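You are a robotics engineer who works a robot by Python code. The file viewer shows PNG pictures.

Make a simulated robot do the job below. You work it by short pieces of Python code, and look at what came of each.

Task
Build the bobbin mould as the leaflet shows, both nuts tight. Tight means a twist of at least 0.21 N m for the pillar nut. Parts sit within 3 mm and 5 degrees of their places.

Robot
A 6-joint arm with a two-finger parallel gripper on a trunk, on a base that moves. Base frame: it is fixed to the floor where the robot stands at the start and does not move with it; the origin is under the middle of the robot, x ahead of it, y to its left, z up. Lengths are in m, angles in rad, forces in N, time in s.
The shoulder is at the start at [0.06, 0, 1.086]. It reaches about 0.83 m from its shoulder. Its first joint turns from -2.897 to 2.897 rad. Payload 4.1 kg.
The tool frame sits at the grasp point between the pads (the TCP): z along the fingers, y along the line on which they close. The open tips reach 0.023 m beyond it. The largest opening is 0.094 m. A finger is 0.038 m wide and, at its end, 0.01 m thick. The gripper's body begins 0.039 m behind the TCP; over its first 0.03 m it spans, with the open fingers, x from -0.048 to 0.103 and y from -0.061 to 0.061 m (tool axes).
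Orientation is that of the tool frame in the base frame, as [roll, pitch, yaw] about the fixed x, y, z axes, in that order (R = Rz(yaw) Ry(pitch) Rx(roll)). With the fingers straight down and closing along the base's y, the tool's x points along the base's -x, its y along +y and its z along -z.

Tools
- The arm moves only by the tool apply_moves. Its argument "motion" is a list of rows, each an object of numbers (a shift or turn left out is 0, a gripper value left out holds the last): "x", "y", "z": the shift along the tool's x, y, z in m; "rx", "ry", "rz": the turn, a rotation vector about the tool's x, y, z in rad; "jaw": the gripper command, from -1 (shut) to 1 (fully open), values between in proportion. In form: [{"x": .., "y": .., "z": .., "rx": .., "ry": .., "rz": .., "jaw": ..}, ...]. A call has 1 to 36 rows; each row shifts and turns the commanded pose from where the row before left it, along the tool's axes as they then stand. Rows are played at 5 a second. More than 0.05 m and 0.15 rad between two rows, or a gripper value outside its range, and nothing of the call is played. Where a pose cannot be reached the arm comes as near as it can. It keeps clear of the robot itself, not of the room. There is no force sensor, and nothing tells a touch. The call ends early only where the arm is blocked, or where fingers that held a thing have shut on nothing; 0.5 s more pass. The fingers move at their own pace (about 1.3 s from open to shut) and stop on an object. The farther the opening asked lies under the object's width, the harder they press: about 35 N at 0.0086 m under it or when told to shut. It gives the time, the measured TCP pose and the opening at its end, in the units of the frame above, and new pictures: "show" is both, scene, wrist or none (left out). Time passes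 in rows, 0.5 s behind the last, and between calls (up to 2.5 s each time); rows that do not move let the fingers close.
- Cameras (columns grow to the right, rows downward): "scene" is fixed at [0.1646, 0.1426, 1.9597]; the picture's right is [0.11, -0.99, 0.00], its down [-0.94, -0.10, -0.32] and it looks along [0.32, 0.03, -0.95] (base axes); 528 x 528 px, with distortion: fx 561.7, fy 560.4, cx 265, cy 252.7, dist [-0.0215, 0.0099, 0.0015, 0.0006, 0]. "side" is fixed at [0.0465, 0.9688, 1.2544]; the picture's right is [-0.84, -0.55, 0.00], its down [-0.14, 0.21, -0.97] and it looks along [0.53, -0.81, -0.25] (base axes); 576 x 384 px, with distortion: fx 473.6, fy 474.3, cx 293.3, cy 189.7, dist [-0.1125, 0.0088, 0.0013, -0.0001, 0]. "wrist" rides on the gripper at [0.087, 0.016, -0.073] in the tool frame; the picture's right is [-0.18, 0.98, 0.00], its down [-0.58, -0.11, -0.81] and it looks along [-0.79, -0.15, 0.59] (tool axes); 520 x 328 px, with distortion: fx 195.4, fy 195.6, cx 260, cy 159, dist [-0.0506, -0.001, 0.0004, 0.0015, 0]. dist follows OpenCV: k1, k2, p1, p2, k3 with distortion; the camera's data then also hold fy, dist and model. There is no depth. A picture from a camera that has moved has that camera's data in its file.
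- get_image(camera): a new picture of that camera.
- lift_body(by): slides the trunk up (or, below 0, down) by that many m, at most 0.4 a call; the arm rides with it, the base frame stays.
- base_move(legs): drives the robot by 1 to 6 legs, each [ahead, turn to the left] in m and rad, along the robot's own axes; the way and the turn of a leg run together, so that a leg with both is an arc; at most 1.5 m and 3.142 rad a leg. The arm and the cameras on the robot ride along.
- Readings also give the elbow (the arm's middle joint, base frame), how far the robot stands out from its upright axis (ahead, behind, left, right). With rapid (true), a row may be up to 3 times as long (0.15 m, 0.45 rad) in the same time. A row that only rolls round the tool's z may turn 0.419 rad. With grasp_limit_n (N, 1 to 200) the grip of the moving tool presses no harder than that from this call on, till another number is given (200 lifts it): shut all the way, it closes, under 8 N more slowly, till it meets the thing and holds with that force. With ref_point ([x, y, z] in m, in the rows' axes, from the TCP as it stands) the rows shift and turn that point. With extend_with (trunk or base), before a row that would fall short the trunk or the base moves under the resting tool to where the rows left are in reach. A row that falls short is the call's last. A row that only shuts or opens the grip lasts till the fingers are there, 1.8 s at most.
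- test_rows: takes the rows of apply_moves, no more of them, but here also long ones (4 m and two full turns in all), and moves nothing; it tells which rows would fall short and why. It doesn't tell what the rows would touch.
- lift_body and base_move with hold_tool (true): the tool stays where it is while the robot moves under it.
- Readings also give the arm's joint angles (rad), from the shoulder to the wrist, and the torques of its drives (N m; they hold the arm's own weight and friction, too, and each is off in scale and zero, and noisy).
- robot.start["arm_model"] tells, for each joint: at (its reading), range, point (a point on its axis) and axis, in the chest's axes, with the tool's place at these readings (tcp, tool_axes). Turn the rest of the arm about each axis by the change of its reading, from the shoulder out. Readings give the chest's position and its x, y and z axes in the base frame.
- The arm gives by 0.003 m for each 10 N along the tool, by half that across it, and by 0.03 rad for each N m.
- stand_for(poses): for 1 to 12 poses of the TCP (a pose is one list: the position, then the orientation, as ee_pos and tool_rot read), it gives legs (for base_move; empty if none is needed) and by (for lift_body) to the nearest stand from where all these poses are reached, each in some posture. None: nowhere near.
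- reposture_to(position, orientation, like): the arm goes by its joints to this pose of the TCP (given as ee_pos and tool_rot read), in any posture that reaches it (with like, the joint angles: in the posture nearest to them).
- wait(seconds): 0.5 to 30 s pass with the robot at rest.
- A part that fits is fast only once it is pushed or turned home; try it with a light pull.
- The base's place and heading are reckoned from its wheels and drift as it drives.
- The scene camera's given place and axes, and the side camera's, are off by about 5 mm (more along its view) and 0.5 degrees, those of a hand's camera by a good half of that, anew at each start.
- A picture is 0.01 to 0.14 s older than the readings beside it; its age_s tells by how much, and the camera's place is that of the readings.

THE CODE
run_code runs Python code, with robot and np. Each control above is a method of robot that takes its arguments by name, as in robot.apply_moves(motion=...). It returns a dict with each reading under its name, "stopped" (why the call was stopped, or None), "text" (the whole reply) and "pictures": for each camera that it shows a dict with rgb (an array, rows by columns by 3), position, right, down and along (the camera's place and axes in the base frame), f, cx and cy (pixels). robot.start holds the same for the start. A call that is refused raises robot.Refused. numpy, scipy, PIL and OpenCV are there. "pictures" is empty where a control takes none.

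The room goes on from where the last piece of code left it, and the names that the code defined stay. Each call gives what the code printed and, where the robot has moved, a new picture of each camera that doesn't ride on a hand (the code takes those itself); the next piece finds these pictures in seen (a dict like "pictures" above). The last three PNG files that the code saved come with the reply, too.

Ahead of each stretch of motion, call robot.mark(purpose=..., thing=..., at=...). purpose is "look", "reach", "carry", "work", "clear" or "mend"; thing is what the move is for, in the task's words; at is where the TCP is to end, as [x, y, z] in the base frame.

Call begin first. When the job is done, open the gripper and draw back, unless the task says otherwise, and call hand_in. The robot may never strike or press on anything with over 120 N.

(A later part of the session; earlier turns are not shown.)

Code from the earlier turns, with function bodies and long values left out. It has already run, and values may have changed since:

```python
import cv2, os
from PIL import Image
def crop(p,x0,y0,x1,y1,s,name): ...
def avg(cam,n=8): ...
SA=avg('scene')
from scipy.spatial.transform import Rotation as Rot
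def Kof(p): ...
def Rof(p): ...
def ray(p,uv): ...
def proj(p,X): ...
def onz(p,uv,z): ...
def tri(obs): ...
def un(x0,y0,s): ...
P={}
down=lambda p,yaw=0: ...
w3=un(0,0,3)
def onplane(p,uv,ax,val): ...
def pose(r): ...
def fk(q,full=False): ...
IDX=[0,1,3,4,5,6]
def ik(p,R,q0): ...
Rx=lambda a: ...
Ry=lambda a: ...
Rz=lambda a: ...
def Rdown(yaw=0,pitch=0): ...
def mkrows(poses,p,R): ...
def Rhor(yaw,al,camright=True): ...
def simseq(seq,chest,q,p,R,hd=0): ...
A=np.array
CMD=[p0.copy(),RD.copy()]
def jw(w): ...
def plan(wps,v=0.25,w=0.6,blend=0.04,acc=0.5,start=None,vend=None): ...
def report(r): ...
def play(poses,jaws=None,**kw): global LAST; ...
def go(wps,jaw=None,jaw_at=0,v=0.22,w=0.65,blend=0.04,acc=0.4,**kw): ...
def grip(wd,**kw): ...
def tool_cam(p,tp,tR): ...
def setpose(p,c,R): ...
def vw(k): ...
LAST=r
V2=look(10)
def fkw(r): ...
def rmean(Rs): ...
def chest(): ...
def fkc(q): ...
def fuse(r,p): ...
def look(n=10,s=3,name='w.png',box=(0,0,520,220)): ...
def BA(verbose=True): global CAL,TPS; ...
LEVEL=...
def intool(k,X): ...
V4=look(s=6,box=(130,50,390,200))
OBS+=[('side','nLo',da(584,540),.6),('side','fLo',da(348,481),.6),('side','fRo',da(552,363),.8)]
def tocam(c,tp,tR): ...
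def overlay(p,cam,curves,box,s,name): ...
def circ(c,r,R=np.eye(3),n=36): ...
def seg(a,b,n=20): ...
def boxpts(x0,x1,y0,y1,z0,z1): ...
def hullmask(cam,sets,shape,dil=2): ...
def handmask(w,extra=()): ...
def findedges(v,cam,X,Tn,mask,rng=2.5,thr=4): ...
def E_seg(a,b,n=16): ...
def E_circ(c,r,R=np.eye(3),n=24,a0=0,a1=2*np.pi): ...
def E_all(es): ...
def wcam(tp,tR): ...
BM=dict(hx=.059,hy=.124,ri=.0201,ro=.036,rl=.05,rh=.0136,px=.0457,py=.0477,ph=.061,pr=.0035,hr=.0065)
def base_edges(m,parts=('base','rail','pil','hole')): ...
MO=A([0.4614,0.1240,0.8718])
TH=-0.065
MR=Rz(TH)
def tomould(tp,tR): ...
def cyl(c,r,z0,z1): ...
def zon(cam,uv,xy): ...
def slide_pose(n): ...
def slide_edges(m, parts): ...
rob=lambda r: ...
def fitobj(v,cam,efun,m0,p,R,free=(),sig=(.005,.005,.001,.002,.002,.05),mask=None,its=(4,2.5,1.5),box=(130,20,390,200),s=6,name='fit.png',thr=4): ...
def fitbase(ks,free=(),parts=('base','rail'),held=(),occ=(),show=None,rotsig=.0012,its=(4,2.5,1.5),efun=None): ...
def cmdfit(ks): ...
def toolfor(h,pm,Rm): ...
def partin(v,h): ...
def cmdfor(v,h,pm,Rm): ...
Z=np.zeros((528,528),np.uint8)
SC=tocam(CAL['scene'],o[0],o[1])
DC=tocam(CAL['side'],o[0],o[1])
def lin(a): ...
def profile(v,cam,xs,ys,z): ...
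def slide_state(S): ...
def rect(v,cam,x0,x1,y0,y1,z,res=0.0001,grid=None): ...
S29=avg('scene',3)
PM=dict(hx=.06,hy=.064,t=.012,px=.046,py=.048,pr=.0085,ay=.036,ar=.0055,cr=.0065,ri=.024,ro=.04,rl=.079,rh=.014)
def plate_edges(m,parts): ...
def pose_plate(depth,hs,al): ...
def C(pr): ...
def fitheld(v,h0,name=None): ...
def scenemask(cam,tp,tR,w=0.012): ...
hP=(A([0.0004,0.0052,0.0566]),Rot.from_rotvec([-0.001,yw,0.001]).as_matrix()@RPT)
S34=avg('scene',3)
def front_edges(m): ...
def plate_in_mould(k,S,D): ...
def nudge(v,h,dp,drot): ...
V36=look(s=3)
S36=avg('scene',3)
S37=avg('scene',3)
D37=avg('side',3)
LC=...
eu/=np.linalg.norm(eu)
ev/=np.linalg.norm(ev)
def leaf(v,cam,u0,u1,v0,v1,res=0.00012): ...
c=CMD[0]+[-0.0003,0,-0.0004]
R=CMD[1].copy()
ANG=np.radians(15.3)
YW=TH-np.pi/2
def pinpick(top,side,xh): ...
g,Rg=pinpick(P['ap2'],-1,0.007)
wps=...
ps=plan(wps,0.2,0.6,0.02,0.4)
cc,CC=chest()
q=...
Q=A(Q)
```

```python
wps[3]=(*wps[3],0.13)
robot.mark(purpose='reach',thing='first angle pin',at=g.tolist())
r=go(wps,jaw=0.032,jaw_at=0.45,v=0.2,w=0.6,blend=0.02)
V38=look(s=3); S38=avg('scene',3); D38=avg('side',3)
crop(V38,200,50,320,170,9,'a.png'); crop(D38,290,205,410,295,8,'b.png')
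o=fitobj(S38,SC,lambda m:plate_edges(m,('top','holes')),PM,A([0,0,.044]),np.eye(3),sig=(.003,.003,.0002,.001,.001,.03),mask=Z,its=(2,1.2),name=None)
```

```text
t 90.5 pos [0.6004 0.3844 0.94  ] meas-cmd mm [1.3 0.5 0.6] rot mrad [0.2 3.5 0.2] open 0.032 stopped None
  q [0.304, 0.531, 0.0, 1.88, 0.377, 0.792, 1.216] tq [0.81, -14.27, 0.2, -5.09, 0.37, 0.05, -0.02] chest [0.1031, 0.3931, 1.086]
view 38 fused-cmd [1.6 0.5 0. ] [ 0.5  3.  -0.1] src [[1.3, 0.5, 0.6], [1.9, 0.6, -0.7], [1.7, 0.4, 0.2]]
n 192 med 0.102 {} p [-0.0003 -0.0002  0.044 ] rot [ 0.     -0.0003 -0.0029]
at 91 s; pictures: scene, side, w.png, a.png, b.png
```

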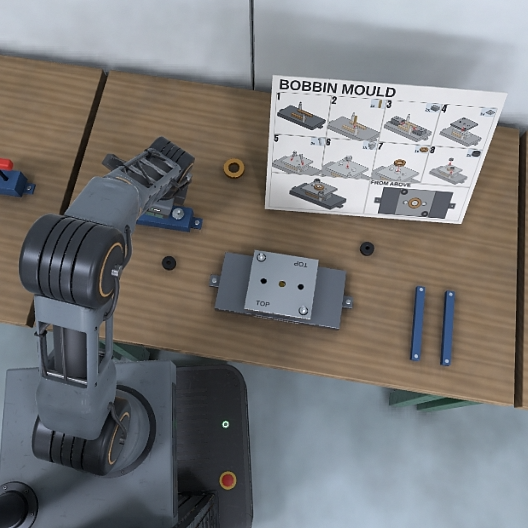

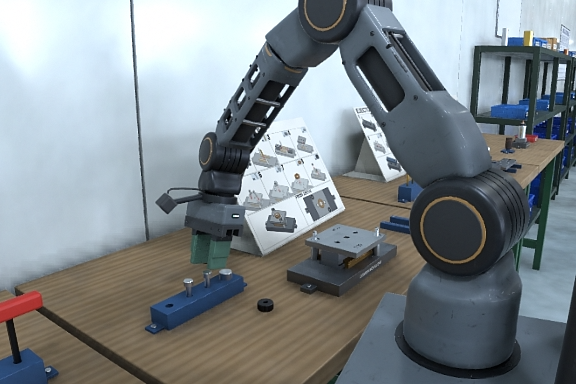

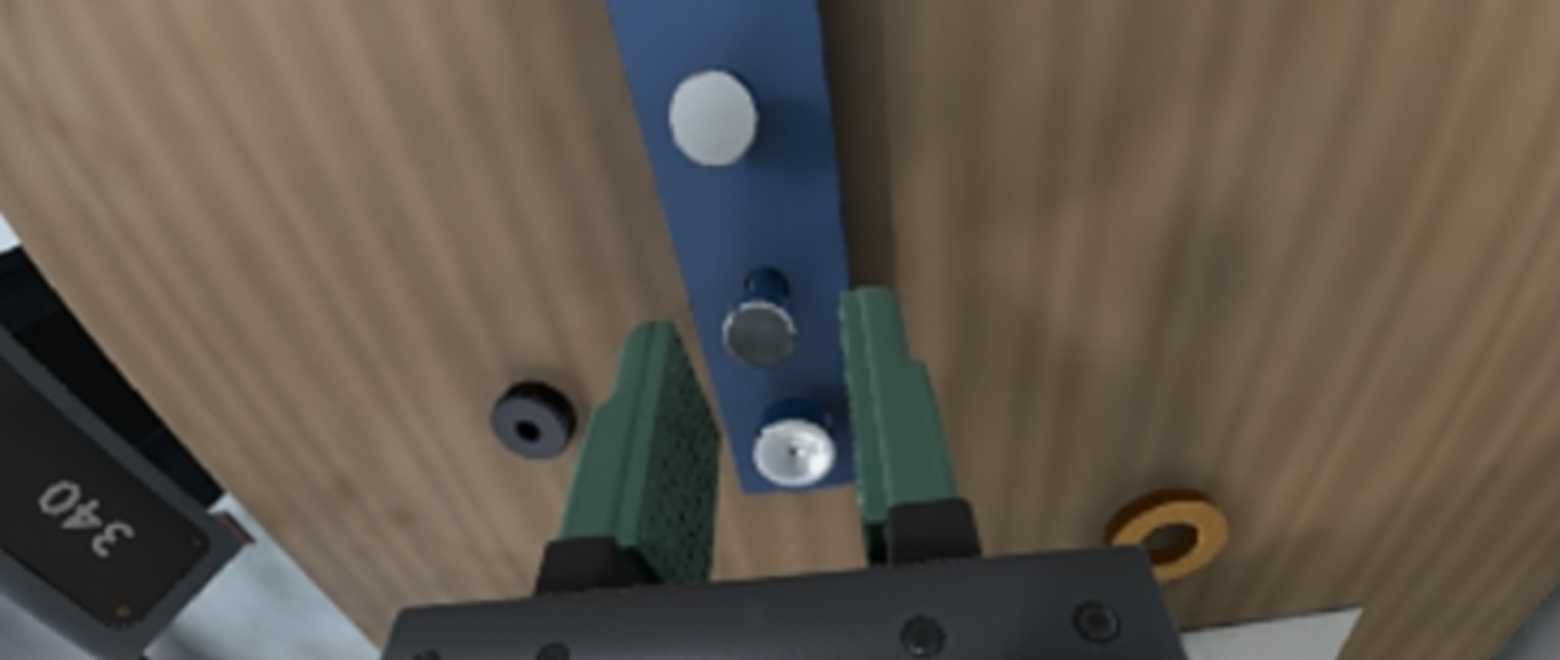

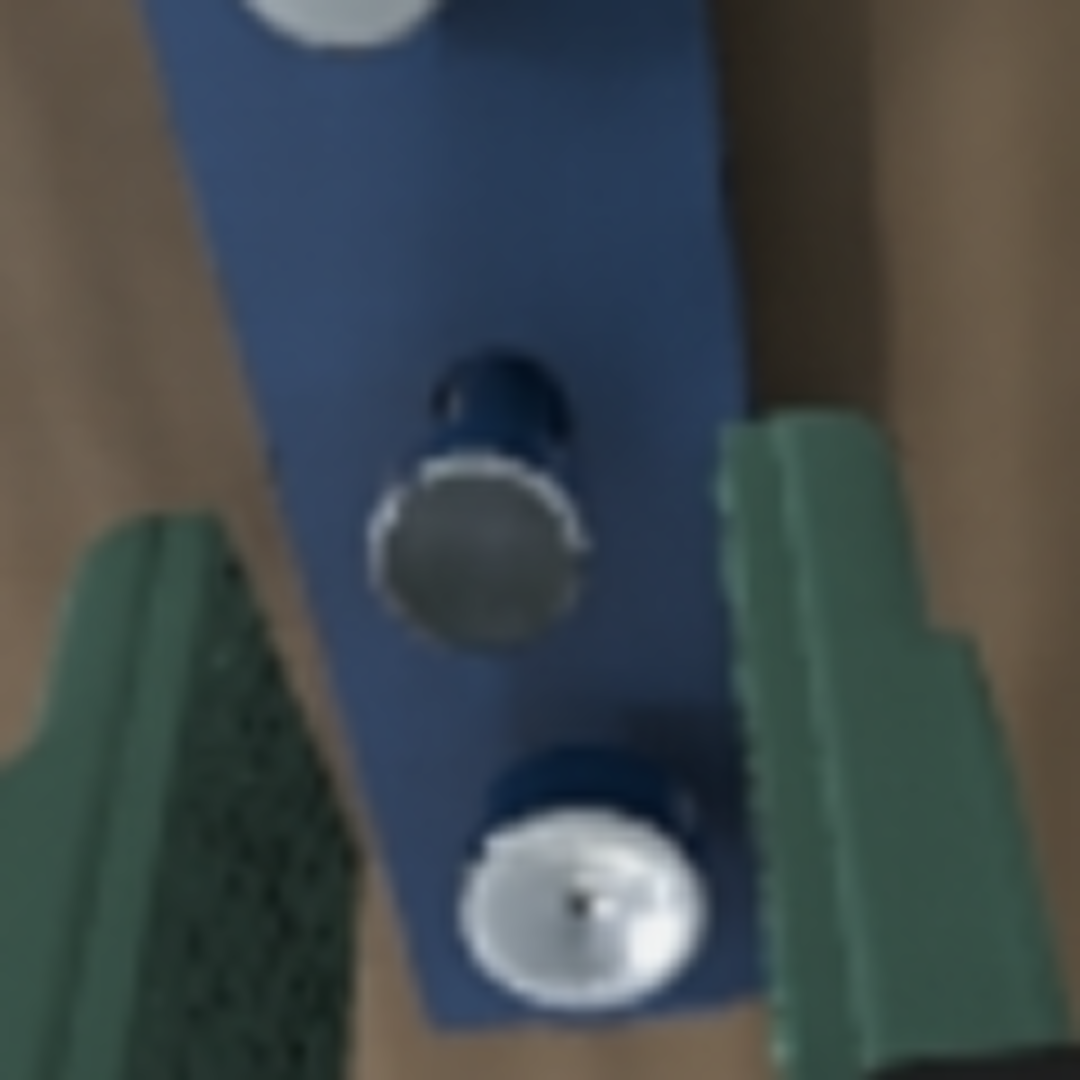

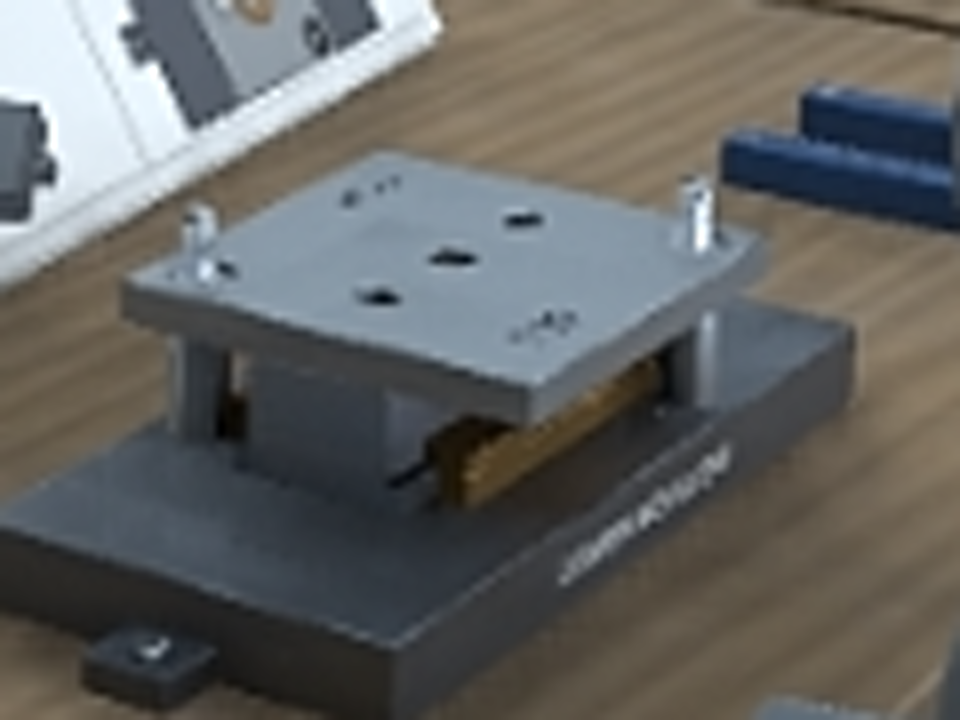

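```python
def fitcirc(v,cam,c,r,R=np.eye(3),its=(4,2.5,1.5),mask=None,free=('r',),a0=0,a1=2*np.pi,name=None,**kw):
    o=fitobj(v,cam,lambda m:E_circ([0,0,0],m['r'],n=40,a0=a0,a1=a1),dict(r=r),A(c,float),R,free=free,sig=(.004,.004,1e-5,1e-5,1e-5,1e-5),its=its,mask=mask,name=name,**kw); return o[0],o[2]['r']
c38=wcam(V38['tp'],V38['tR']); u9=un(200,50,9)
for k,uv,rr in(('ap1',w3(713,118),.0075),('ap2',u9(476,555),.0075),('bush',u9(582,908),.0105)):
    c_,_=fitcirc(V38,c38,onz(c38,uv,P[k][2]),rr,its=(2,1.5)); OBS.append((38,k,proj(c38,c_),.25))
OBS.append((38,'nutA',w3(528,430),.35))
u12=un(125,105,12)
P['ap2b']=P['ap2']-[0,0,.028]; P['ap1b']=P['ap1']-[0,0,.028]; LEVEL[4]+=['ap2b','ap1b']
OBS+=[(38,'ap2b',u9(502,411),.4),(4,'ap2b',u12(275,260),.5),(4,'ap1b',u12(897,155),.5),(3,'ap2b',un(130,50,6)(168,349),.5),(3,'ap1b',un(130,50,6)(460,297),.5)]
BA(verbose=['ap1','ap2','ap1b','ap2b','bush','nutA','hole'])
print(TPS[38][0]-CMD[0],intool(38,P['ap2']))
print(onz(CAL[38],u9(502,411),P['ap2b'][2])-onz(CAL[38],OBS[-8][2],P['ap2'][2]),OBS[-8][:2])
```

```text
n 40 med 0.111 {'r': 7.88} p [0.6011 0.4392 0.9069] rot [ 0.  0. -0.]
n 38 med 0.143 {'r': 7.79} p [0.5986 0.3958 0.9068] rot [-0. -0.  0.]
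n 40 med 0.143 {'r': 11.89} p [0.5946 0.3498 0.8904] rot [-0.  0.  0.]
cost 127.76460590785601 310
scene [ 0.0101 -0.0022  0.0029 -0.0071  0.0071 -0.0059] 
side [-0.     -0.0065  0.0035  0.0015  0.0021 -0.0018] 
wrist [ 0.0001  0.0013  0.0035 -0.0069 -0.0015 -0.0024] +- [0.0003 0.0002 0.0004 0.0014 0.0016 0.0014] 
stand [ 0.0034 -0.0032 -0.0072]
ap1 [0.6019 0.4391 0.907 ] [0.4 0.4 0.5]
ap1b [0.602  0.4394 0.8791] [0.6 0.5 0.6]
ap2 [0.5994 0.3953 0.907 ] [0.4 0.4 0.5]
ap2b [0.599  0.3958 0.8792] [0.4 0.5 0.6]
bush [0.5957 0.3496 0.891 ] [0.4 0.4 0.5]
hole [0.4611 0.1243 0.8721] [0.6 0.6 0.5]
nutA [0.4987 0.3592 0.8608] [0.4 0.5 0.6]
outlier scene nutB [0.1681 1.0109]
outlier side pl4 [-0.0188 -1.0108]
[0.0023 0.0002 0.0003] [ 0.002  -0.0027  0.0345]
[-0.0003  0.0007 -0.0278] (38, 'ap2')
at 91 s; pictures: none, as the robot has not moved
```

```python
g,Rg=pinpick(P['ap2'],-1,0.007)
ps=plan([(g-(TPS[38][0]-CMD[0]),Rg@TPS[38][1].T@CMD[1])],v=0.05)
r=play(ps+[ps[-1]],[None]*len(ps)+[-1])
V39=look(s=8,box=(200,50,320,170))
tp,tR=V39['tp'],V39['tR']; top=tR.T@(P['ap2']-tp); ax=tR.T@A([0,0,-1.]); print(top,ax)
def frame(ax): y=A([0,1.,0]); x=np.cross(y,ax); x/=np.linalg.norm(x); return A([x,np.cross(ax,x),ax]).T
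overlay(V39,CAL['T'],[circ(top,.0078,frame(ax)),circ(tR.T@(P['ap2b']-tp),.006,frame(ax)),circ(tR.T@(P['ap1']-tp),.0078,frame(ax)),circ(tR.T@(P['bush']-tp),.0119,frame(ax))],(200,20,300,180),7,'w.png')
```

```text
t 92.1 pos [0.5975 0.3854 0.9204] meas-cmd mm [1.1 1.  1.1] rot mrad [ 0.6  6.1 -0.1] open 0.0148 stopped None
  q [0.305, 0.565, 0.0, 1.895, 0.398, 0.745, 1.187] tq [0.56, -14.21, 0.12, -4.91, 0.26, 0.11, 0.01] chest [0.1031, 0.3931, 1.086]
view 39 fused-cmd [1.4 0.4 1.1] [ 0.9  5.1 -0.7] src [[1.1, 1.0, 1.1], [1.2, 0.2, 0.5], [1.8, 0.0, 1.8]]
[0.0067 0.001  0.0158] [-0.2641  0.0025  0.9645]
at 92 s; pictures: scene, side, w.png
```

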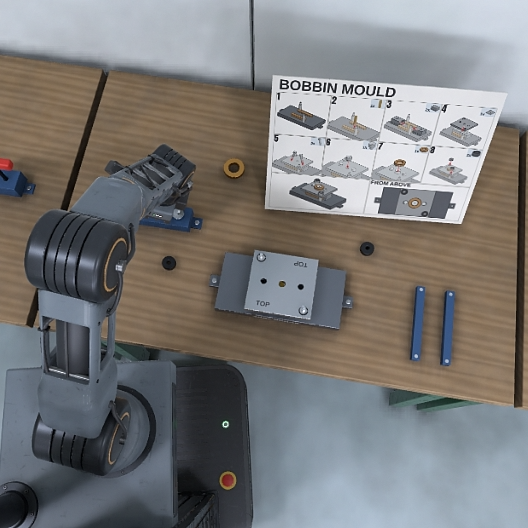

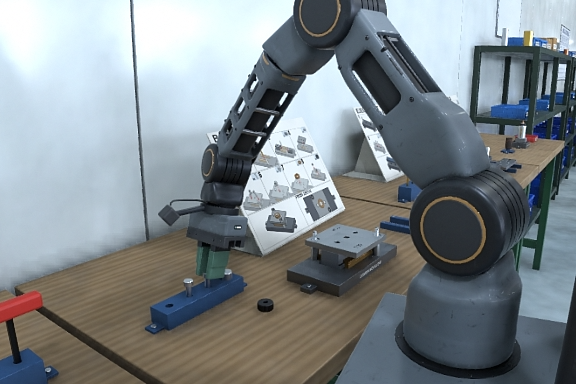

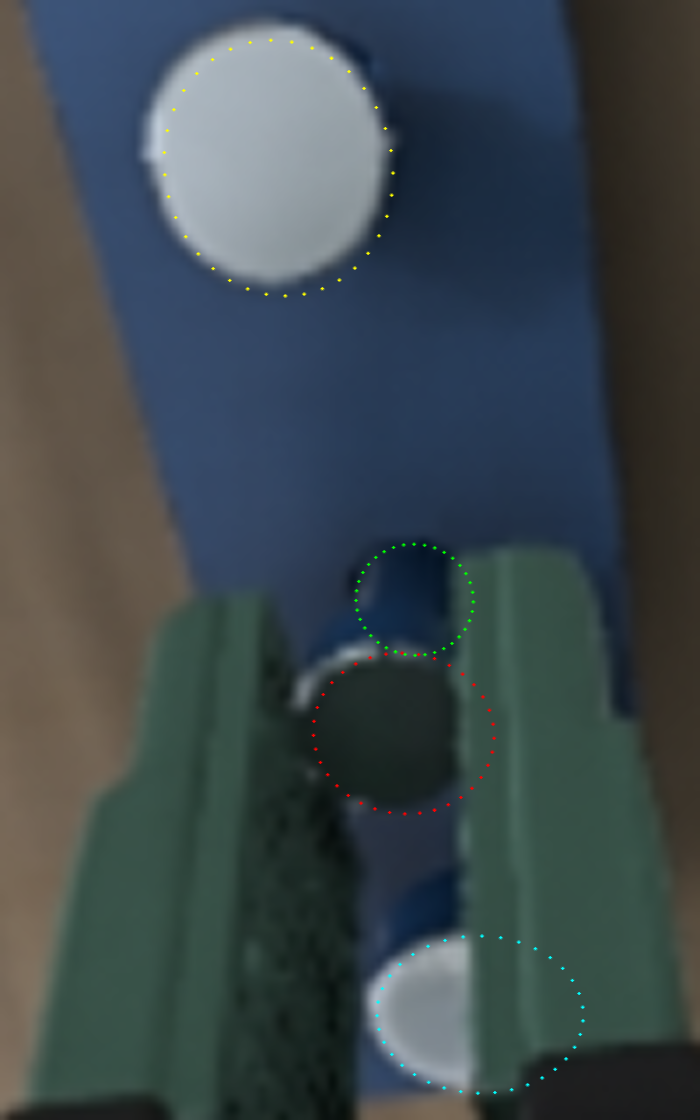

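```python
top1=A([0.0075,-0.0002,0.0157]); ax1=A([-0.2641,0,0.9645])
def holeax(side): return A([0,side*np.sin(ANG),-np.cos(ANG)])
def pin_target(top,ax,side,s):
    """tool pose with the head's top s up the axis from the hole's mouth"""
    R=Rdown(YW,0); a=R@ax; b=MR@holeax(side); R=Rot.from_rotvec(np.cross(a,b)).as_matrix()@R
    return MO+MR@(A([-0.0002,-0.0002+side*.0362,.044])-s*holeax(side))-R@top,R
g,Rg=pin_target(top1,ax1,-1,0.060); g=g-[0.0015,0.001,0.0005]
robot.mark(purpose='carry',thing='first angle pin',at=pin_target(top1,ax1,-1,0.010)[0].tolist())
c=CMD[0].copy(); R=CMD[1].copy()
r=go([(c+[0,0,0.032],R,0.05),(c+[0,0,0.07],R,0.12),(g-MR@holeax(-1)*0.035,Rg),(g,Rg,0.06)],blend=0.03,v=0.2)
V40=look(s=3); D40=avg('side',3); S40=avg('scene',3)
def top_edges(m):
    X,T=plate_edges(PM,('top','holes')); return X+[-.0002,-.0002,.044],T
def pinpts(top,ax,L): return [np.r_[circ(top,.008,frame(ax),12),circ(top+ax*L,.0055,frame(ax),12)]]
def fitplate(k,held=(),occ=(),show=None):
    px=BM['px']; BM['px']=1.0
    try: fitbase([k],efun=top_edges,held=held,occ=list(occ)+[cyl([g*.046,g*.048],.004,.044,.062) for g in(1,-1)],show=show)
    finally: BM['px']=px
fitplate(40,pinpts(top1,ax1,.052),show=40); os.remove('w.png')
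crop(D40,330,195,385,250,18,'b.png'); crop(V40,225,75,295,150,14,'a.png')
```

```text
t 95.8 pos [0.4566 0.0957 0.9896] meas-cmd mm [-1.5  0.7  0.7] rot mrad [-1.7  7.7 -2.8] open 0.0148 stopped None
  q [0.958, 0.382, 0.0, 1.909, -0.007, 0.853, 0.841] tq [0.86, -12.15, 0.0, -5.94, 0.13, 0.02, -0.06] chest [0.1022, 0.3935, 1.086]
view 40 fused-cmd [-0.6  0.9  1.3] [-2.4  6.9 -1.8] src [[-1.5, 0.7, 0.7], [-0.7, 1.5, 1.7], [0.2, 0.4, 1.6]]
n 84 med res px 0.169 {}
40 tool in mould mm [ -0.3  -27.65 118.36] corr [ 1.8  0.7 -0.   0.3  0.5  0.5]
at 96 s; pictures: scene, side, fit.png, b.png, a.png
```

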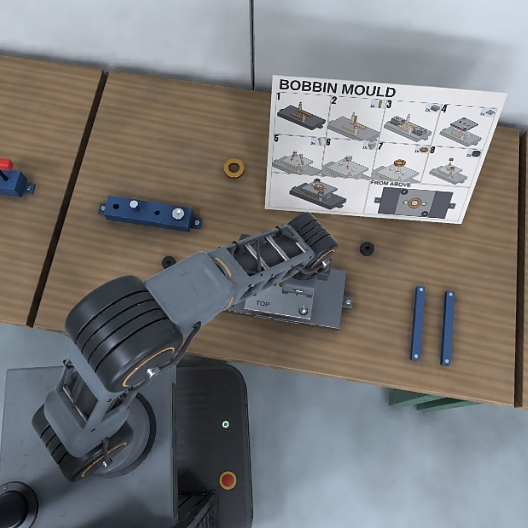

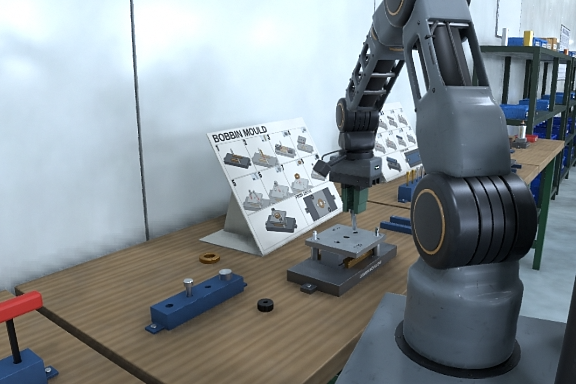

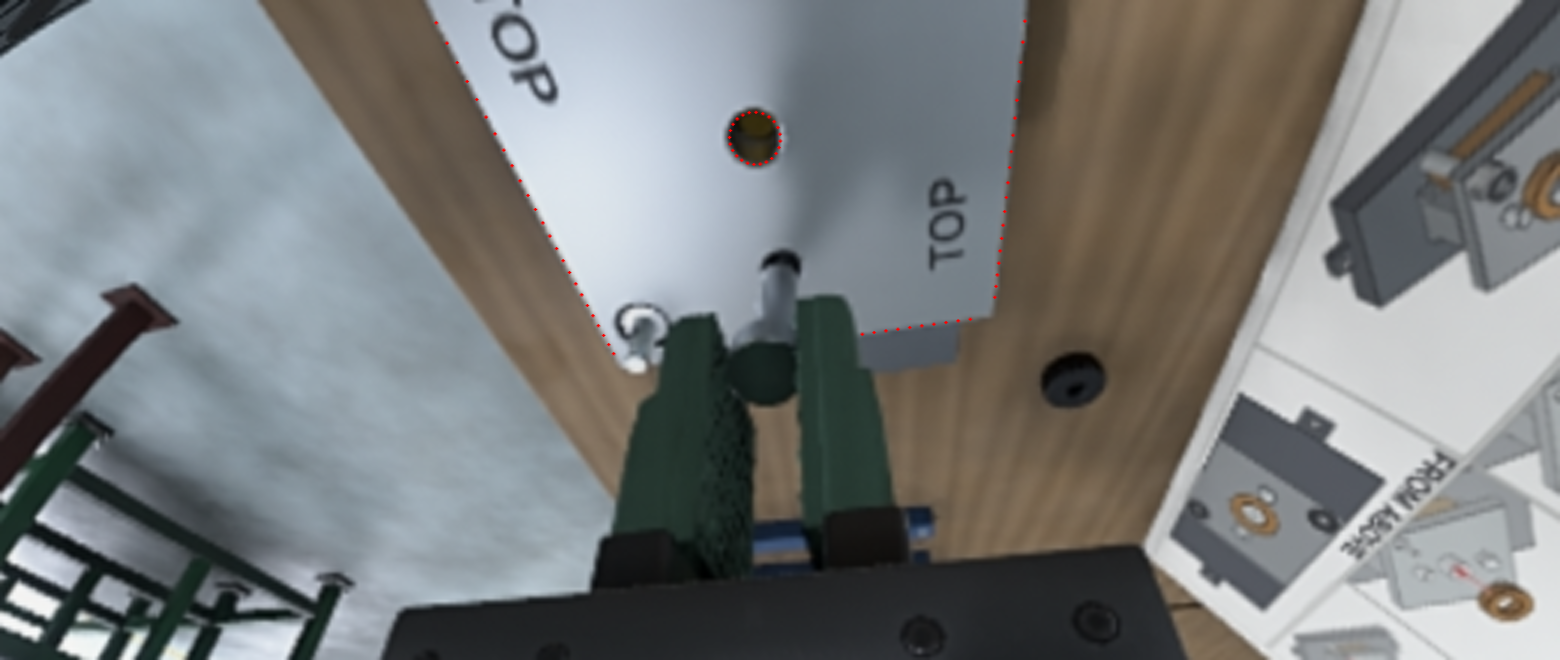

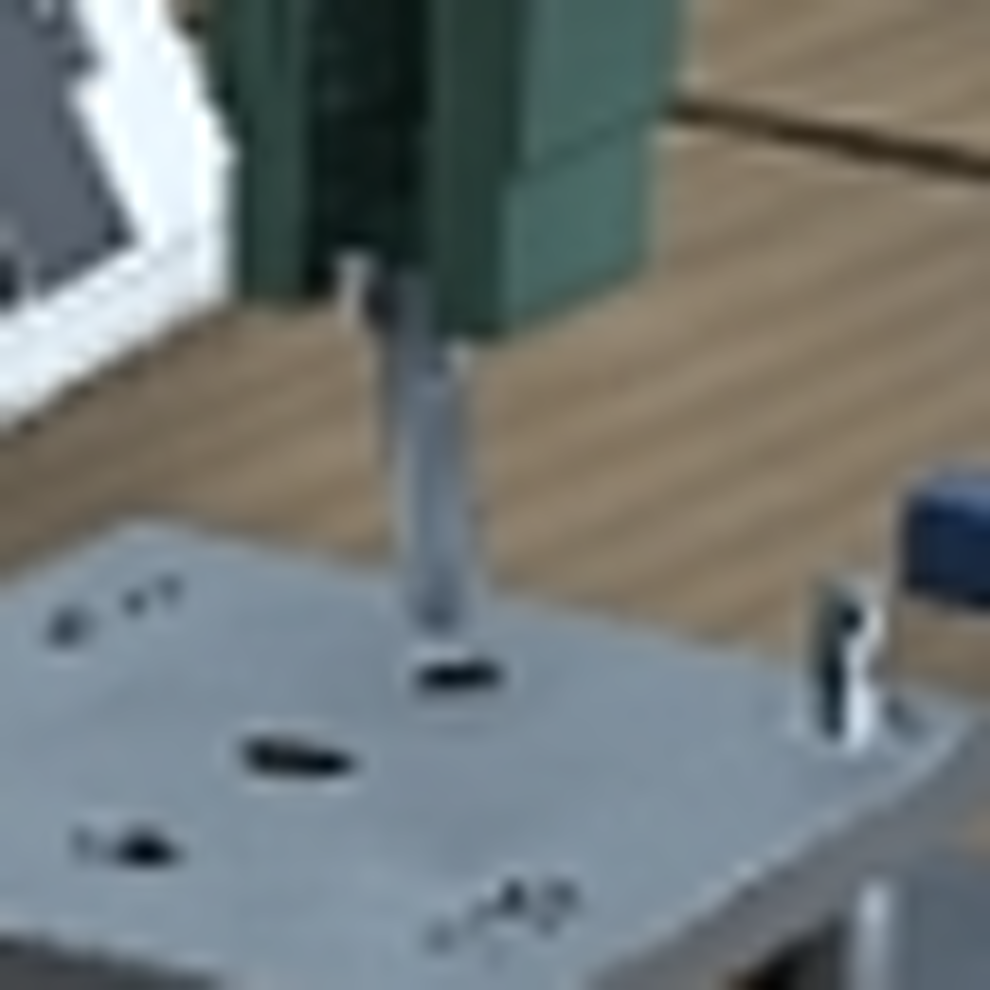

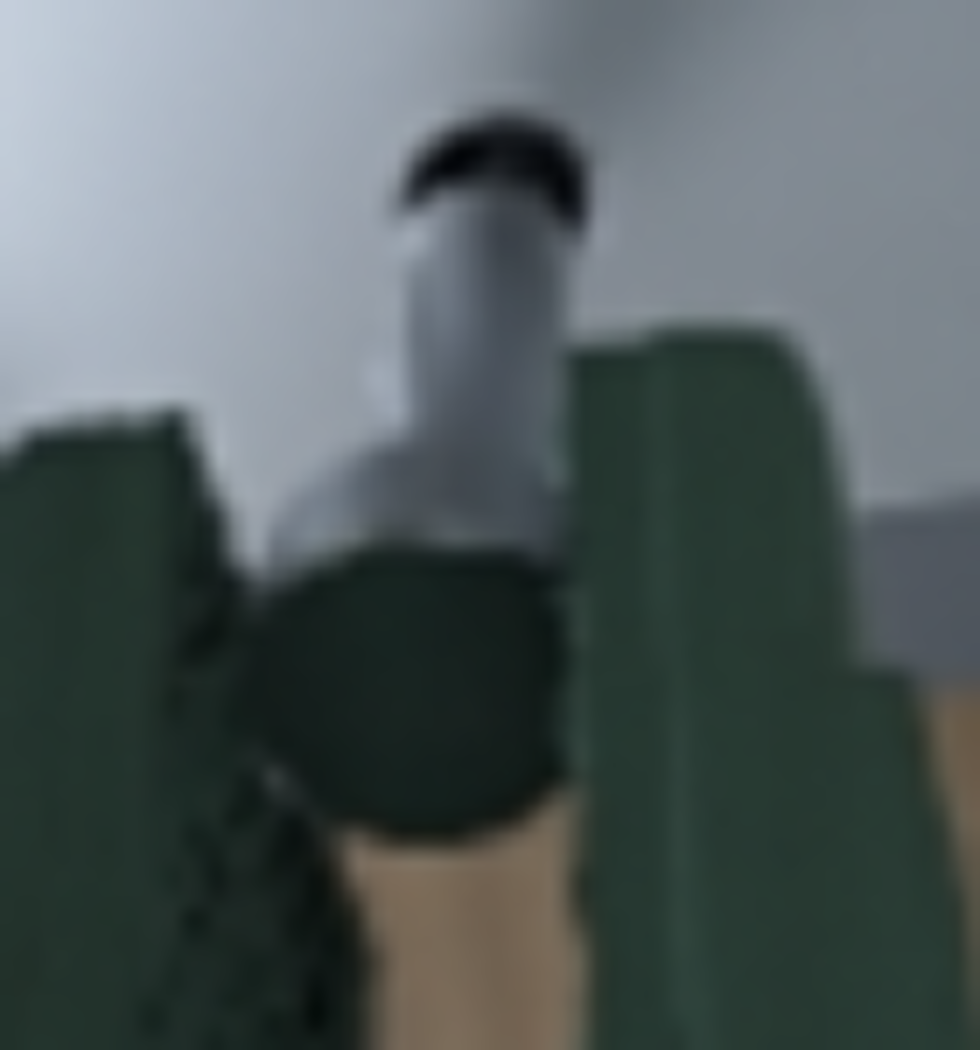

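```python
def pincheck(v,D,top,ax,side,L=.052,rt=.0042):
    tp,tR=v['m']; T=tp+tR@top; a=tR@ax; H=A([-0.0002,-0.0002+side*.0362,.044]); Fm=tR@frame(ax)
    s=(H[2]-T[2])/a[2]; print('top',T*1e3,'axis deg',np.degrees(np.arctan2(a[:2],-a[2])),'axis at hole - hole',(T+s*a-H)*1e3,'s',s*1e3)
    cs=[circ(H,.0054,np.diag([1,1.04,1]),24),circ(T,.0072,Fm),circ(T+L*a,rt,Fm,24),circ(T+.008*a,.008,Fm),circ(T+.03*a,.005,Fm,24)]
    overlay(v,wcam(tp,tR),cs,(225,45,295,150),10,'a.png'); u=proj(DC,H).astype(int)
    overlay(D,DC,cs,(u[0]-20,u[1]-35,u[0]+20,u[1]+10),18,'b.png')
    return T+s*a-H,s
e,s_=pincheck(V40,D40,top1,ax1,-1)
```

```text
top [ -0.6009 -20.1828 102.6489] axis deg [ -0.4357 -15.4431] axis at hole - hole [-0.847   0.0151  0.    ] s 60.84709695294103
at 96 s; pictures: a.png, b.png
```

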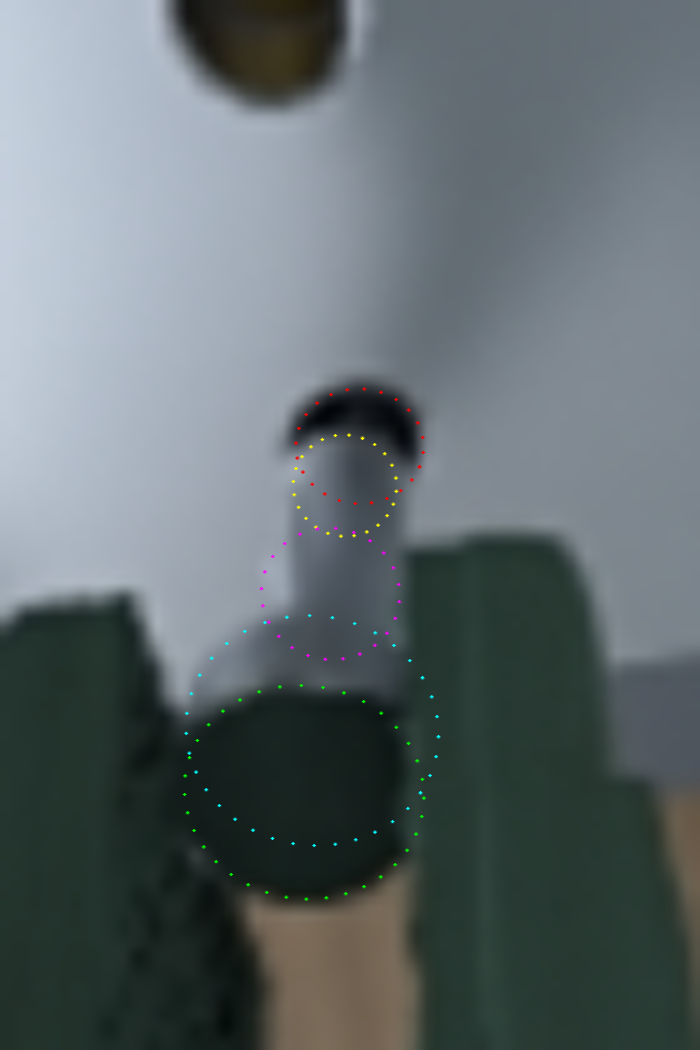

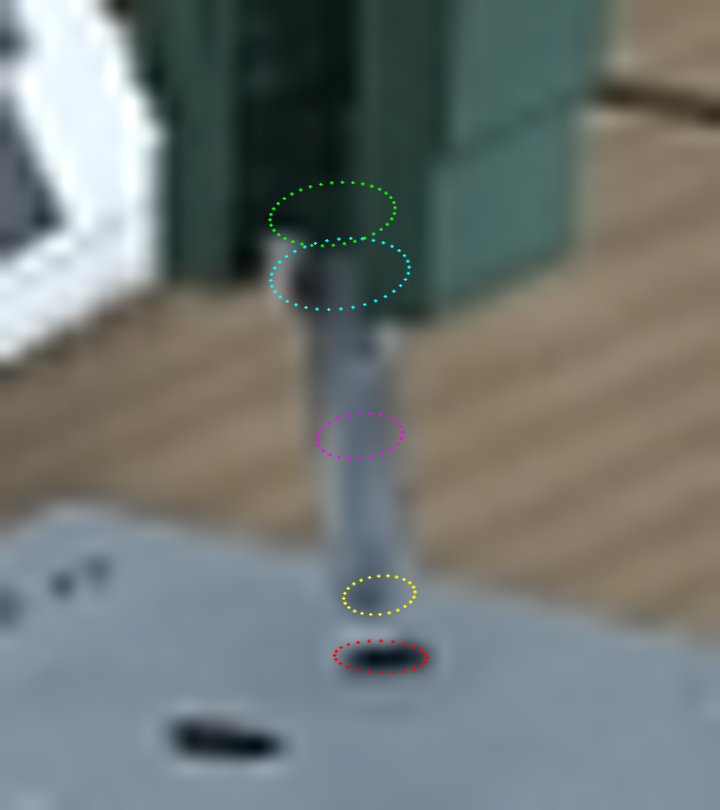

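```python
hp=(top1+ax1*.052,np.eye(3)); d=holeax(-1)
a_=nudge(V40,hp,A([0.0004,0,0])+d*0.005,[0.002,-0.005,0])
r=go([(*a_,0.025),(a_[0]+MR@d*0.008,a_[1],0.015)],blend=0.002)
V41=look(s=3); D41=avg('side',3)
fitplate(41,pinpts(top1,ax1,.052)); e,s_=pincheck(V41,D41,top1,ax1,-1); os.remove('w.png'); os.remove('b.png')
```

```text
t 96.8 pos [0.4578 0.0931 0.9784] meas-cmd mm [-0.1  1.7  2.1] rot mrad [-1.1  2.5 -0.8] open 0.0148 stopped None
  q [0.967, 0.41, 0.0, 1.911, 0.003, 0.82, 0.826] tq [0.46, -12.85, 0.06, -6.15, -0.03, -0.14, 0.04] chest [0.1023, 0.3935, 1.086]
view 41 fused-cmd [-0.2  1.   1.6] [-0.5  3.2 -1. ] src [[-0.1, 1.7, 2.1], [-0.6, 0.7, 1.1], [0.1, 0.6, 1.6]]
n 83 med res px 0.182 {}
41 tool in mould mm [ -0.28 -31.9  105.88] corr [ 1.4 -0.1 -0.3  0.6  0.8  0.6]
top [ -0.4605 -24.3664  90.1982] axis deg [  0.0524 -15.1897] axis at hole - hole [-0.2183 -0.5093  0.    ] s 47.87040271787358
at 97 s; pictures: scene, side, a.png
```

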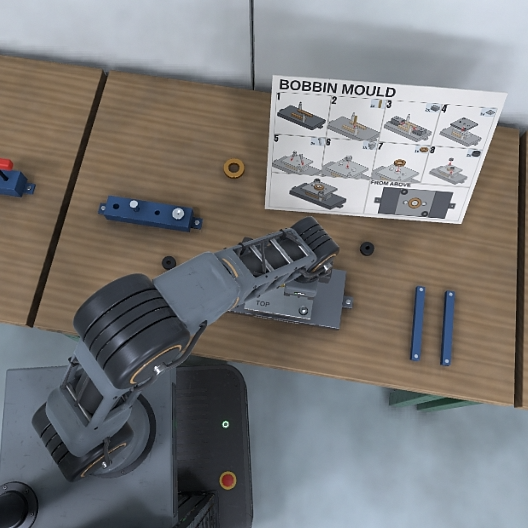

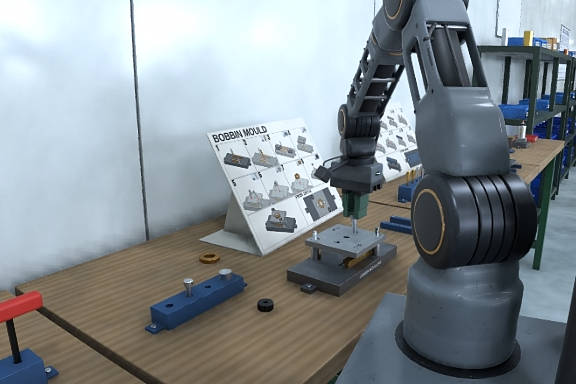

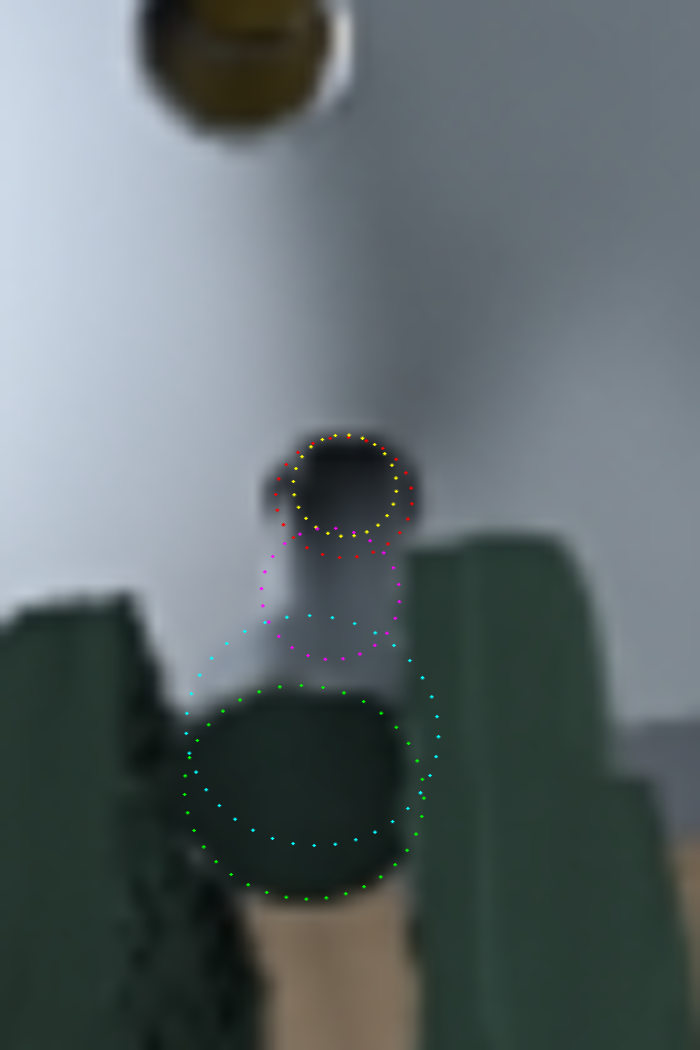

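```python
def dforce(r0,r1,at=(0,0,0.02)):
    """change of the force that the hand puts on things (mould axes, N)"""
    pp,RR,pts,axs=fk(r1['joint angles'],True); pp=pp+RR@A(at); cc,CC=chest()
    J=A([np.cross(axs[i],pp-pts[i]) for i in IDX[:5]]); w=1/A([.25,.4,.25,.08,.1])
    dt=(A(r1['joint torques'])-A(r0['joint torques']))[IDX[:5]]
    return MR.T@CC@np.linalg.lstsq(J*w[:,None],dt*w,rcond=None)[0]
def feed(d,dist,v,ref,at=(0,0,0.02)):
    r=go([(CMD[0]+MR@A(d)*dist,CMD[1],v)]); f=dforce(ref,r,at); print('  force',np.round(f,1)); return f
ref=LAST
f=feed(d,0.012,0.02,ref)
if np.linalg.norm(f)<6:
    f=feed(d,0.024,0.025,ref)
V42=look(s=3); D42=avg('side',3)
fitplate(42,pinpts(top1,ax1,.02)); e,s_=pincheck(V42,D42,top1,ax1,-1); os.remove('b.png')
```

```text
t 98.0 pos [0.4587 0.0887 0.9666] meas-cmd mm [1.  0.4 1.8] rot mrad [-2.1  2.5 -0.8] open 0.0148 stopped None
  q [0.97, 0.436, 0.0, 1.913, 0.002, 0.791, 0.824] tq [0.06, -13.03, 0.18, -5.42, -0.02, 0.0, 0.02] chest [0.1024, 0.3934, 1.086]
  force [-0.4  1.1 -0.2]
t 99.4 pos [0.4571 0.0825 0.9417] meas-cmd mm [-0.2  0.6  0.1] rot mrad [-1.1  1.5 -0.8] open 0.0148 stopped None
  q [0.983, 0.496, 0.0, 1.904, 0.005, 0.74, 0.808] tq [1.4, -14.23, 0.22, -5.58, -0.07, 0.05, -0.03] chest [0.1024, 0.3935, 1.086]
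  force [-2.   0.2  2.2]
view 42 fused-cmd [0.1 0.9 0.3] [-0.9  2.4 -0.8] src [[-0.2, 0.6, 0.1], [0.4, 1.2, -0.1], [-0.0, 1.1, 1.0]]
n 82 med res px 0.101 {}
42 tool in mould mm [ -0.05 -40.83  70.96] corr [1.3 0.5 0.8 1.2 0.5 0.1]
top [ -0.2109 -33.291   55.2743] axis deg [  0.1091 -15.1768] axis at hole - hole [0.0106 0.0507 0.    ] s 11.68173548177665
at 99 s; pictures: scene, side, w.png, a.png
```

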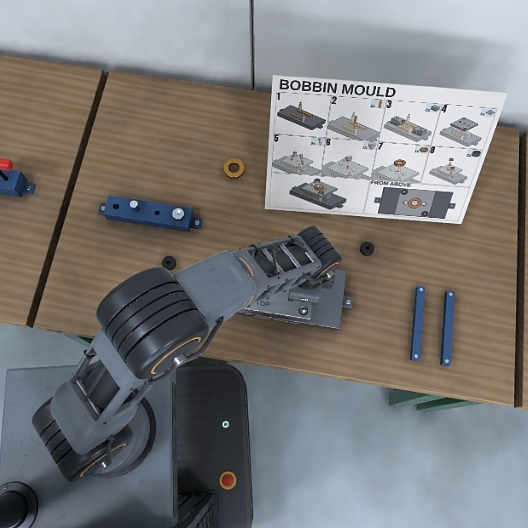

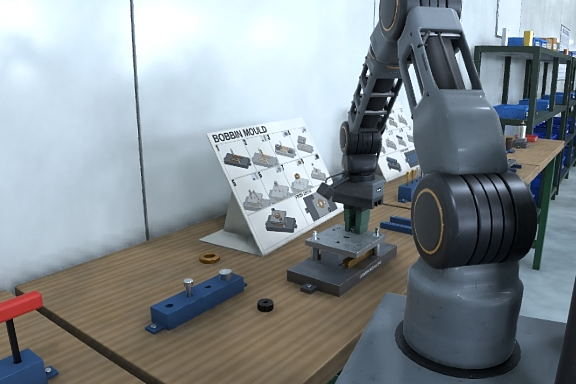

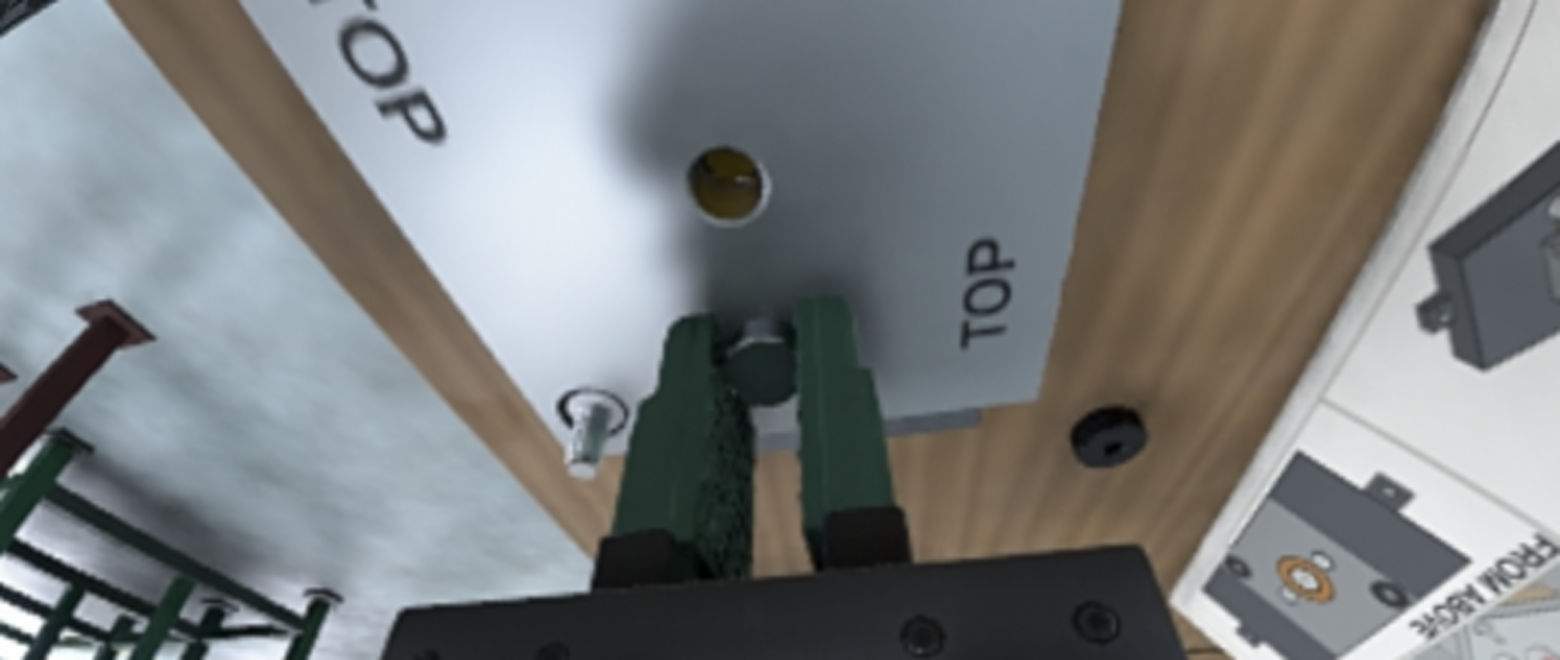

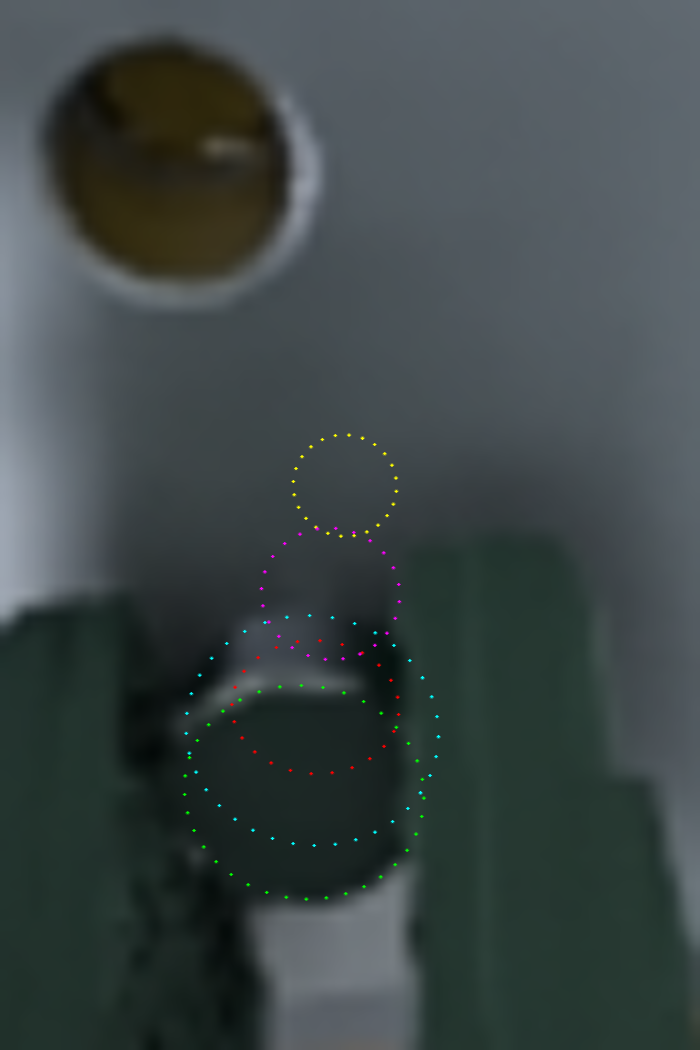

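```python
robot.mark(purpose='work',thing='first angle pin',at=pin_target(top1,ax1,-1,0.010)[0].tolist())
f=feed(d,0.0045,0.012,LAST)
V43=look(n=5,s=2); fitplate(43,pinpts(top1,ax1,.02)); e,s_=pincheck(V43,D42,top1,ax1,-1); os.remove('b.png'); os.remove('a.png')
assert f[2]<-3
robot.mark(purpose='clear',thing='first angle pin',at=CMD[0].tolist())
c=CMD[0]-MR@d*0.0025; R=CMD[1].copy()
r=play([(c,R),(c,R)],[None,jw(0.032)])
g,Rg=pinpick(P['ap1'],1,-0.002)
robot.mark(purpose='reach',thing='second angle pin',at=g.tolist())
g=g-[0.002,0.0005,0.0005]
r=go([(c+[0,0,0.045],R,0.12),(g+[0,0,0.06],Rg),(g+[0,0,0.02],Rg,0.08)],v=0.2,blend=0.025)
V44=look(s=3); D44=avg('side',3); crop(D44,290,205,410,295,8,'b.png')
```

```text
t 100.2 pos [0.4578 0.081  0.9431] meas-cmd mm [0.6 0.2 5.8] rot mrad [ 4.8  1.1 -2.8] open 0.0148 stopped None
  q [0.984, 0.504, 0.0, 1.894, 0.009, 0.745, 0.803] tq [1.85, -9.67, 0.05, -4.78, -0.32, -0.98, 0.02] chest [0.1024, 0.3938, 1.0869]
  force [  2.9  -4.7 -12.2]
view 43 fused-cmd [0.9 1.  4.6] [ 3.4  1.5 -0.9] src [[0.6, 0.2, 5.8], [0.8, 2.0, 3.5], [1.4, 0.9, 4.4]]
n 80 med res px 0.101 {}
43 tool in mould mm [  0.33 -41.86  70.43] corr [0.8 0.5 0.4 0.9 0.5 0.6]
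top [  0.1757 -34.2583  54.7787] axis deg [  0.1525 -14.9452] axis at hole - hole [ 0.4044 -0.7354  0.    ] s 11.156073448406596
t 101.1 pos [0.4567 0.0808 0.9408] meas-cmd mm [-0.6 -0.6  1.1] rot mrad [ 2.9  1.2 -2.8] open 0.0312 stopped None
  q [0.986, 0.504, 0.0, 1.895, 0.007, 0.742, 0.801] tq [0.37, -13.38, 0.02, -4.18, 0.05, 0.17, 0.07] chest [0.1021, 0.3931, 1.0868]
t 104.6 pos [0.602  0.4442 0.9429] meas-cmd mm [ 1.7 -0.3  2.4] rot mrad [-0.  -0.6 -5.6] open 0.0314 stopped None
  q [-0.04, 0.553, 0.0, 1.834, -0.342, 0.855, 2.079] tq [0.67, -14.65, 0.19, -5.13, -0.14, 0.06, 0.0] chest [0.102, 0.3932, 1.0869]
view 44 fused-cmd [ 1.4 -0.   1.5] [ 0.9 -0.3 -6.1] src [[1.7, -0.3, 2.4], [0.8, 0.0, 1.0], [1.5, 0.2, 1.0]]
at 105 s; pictures: scene, side, w.png, b.png
```

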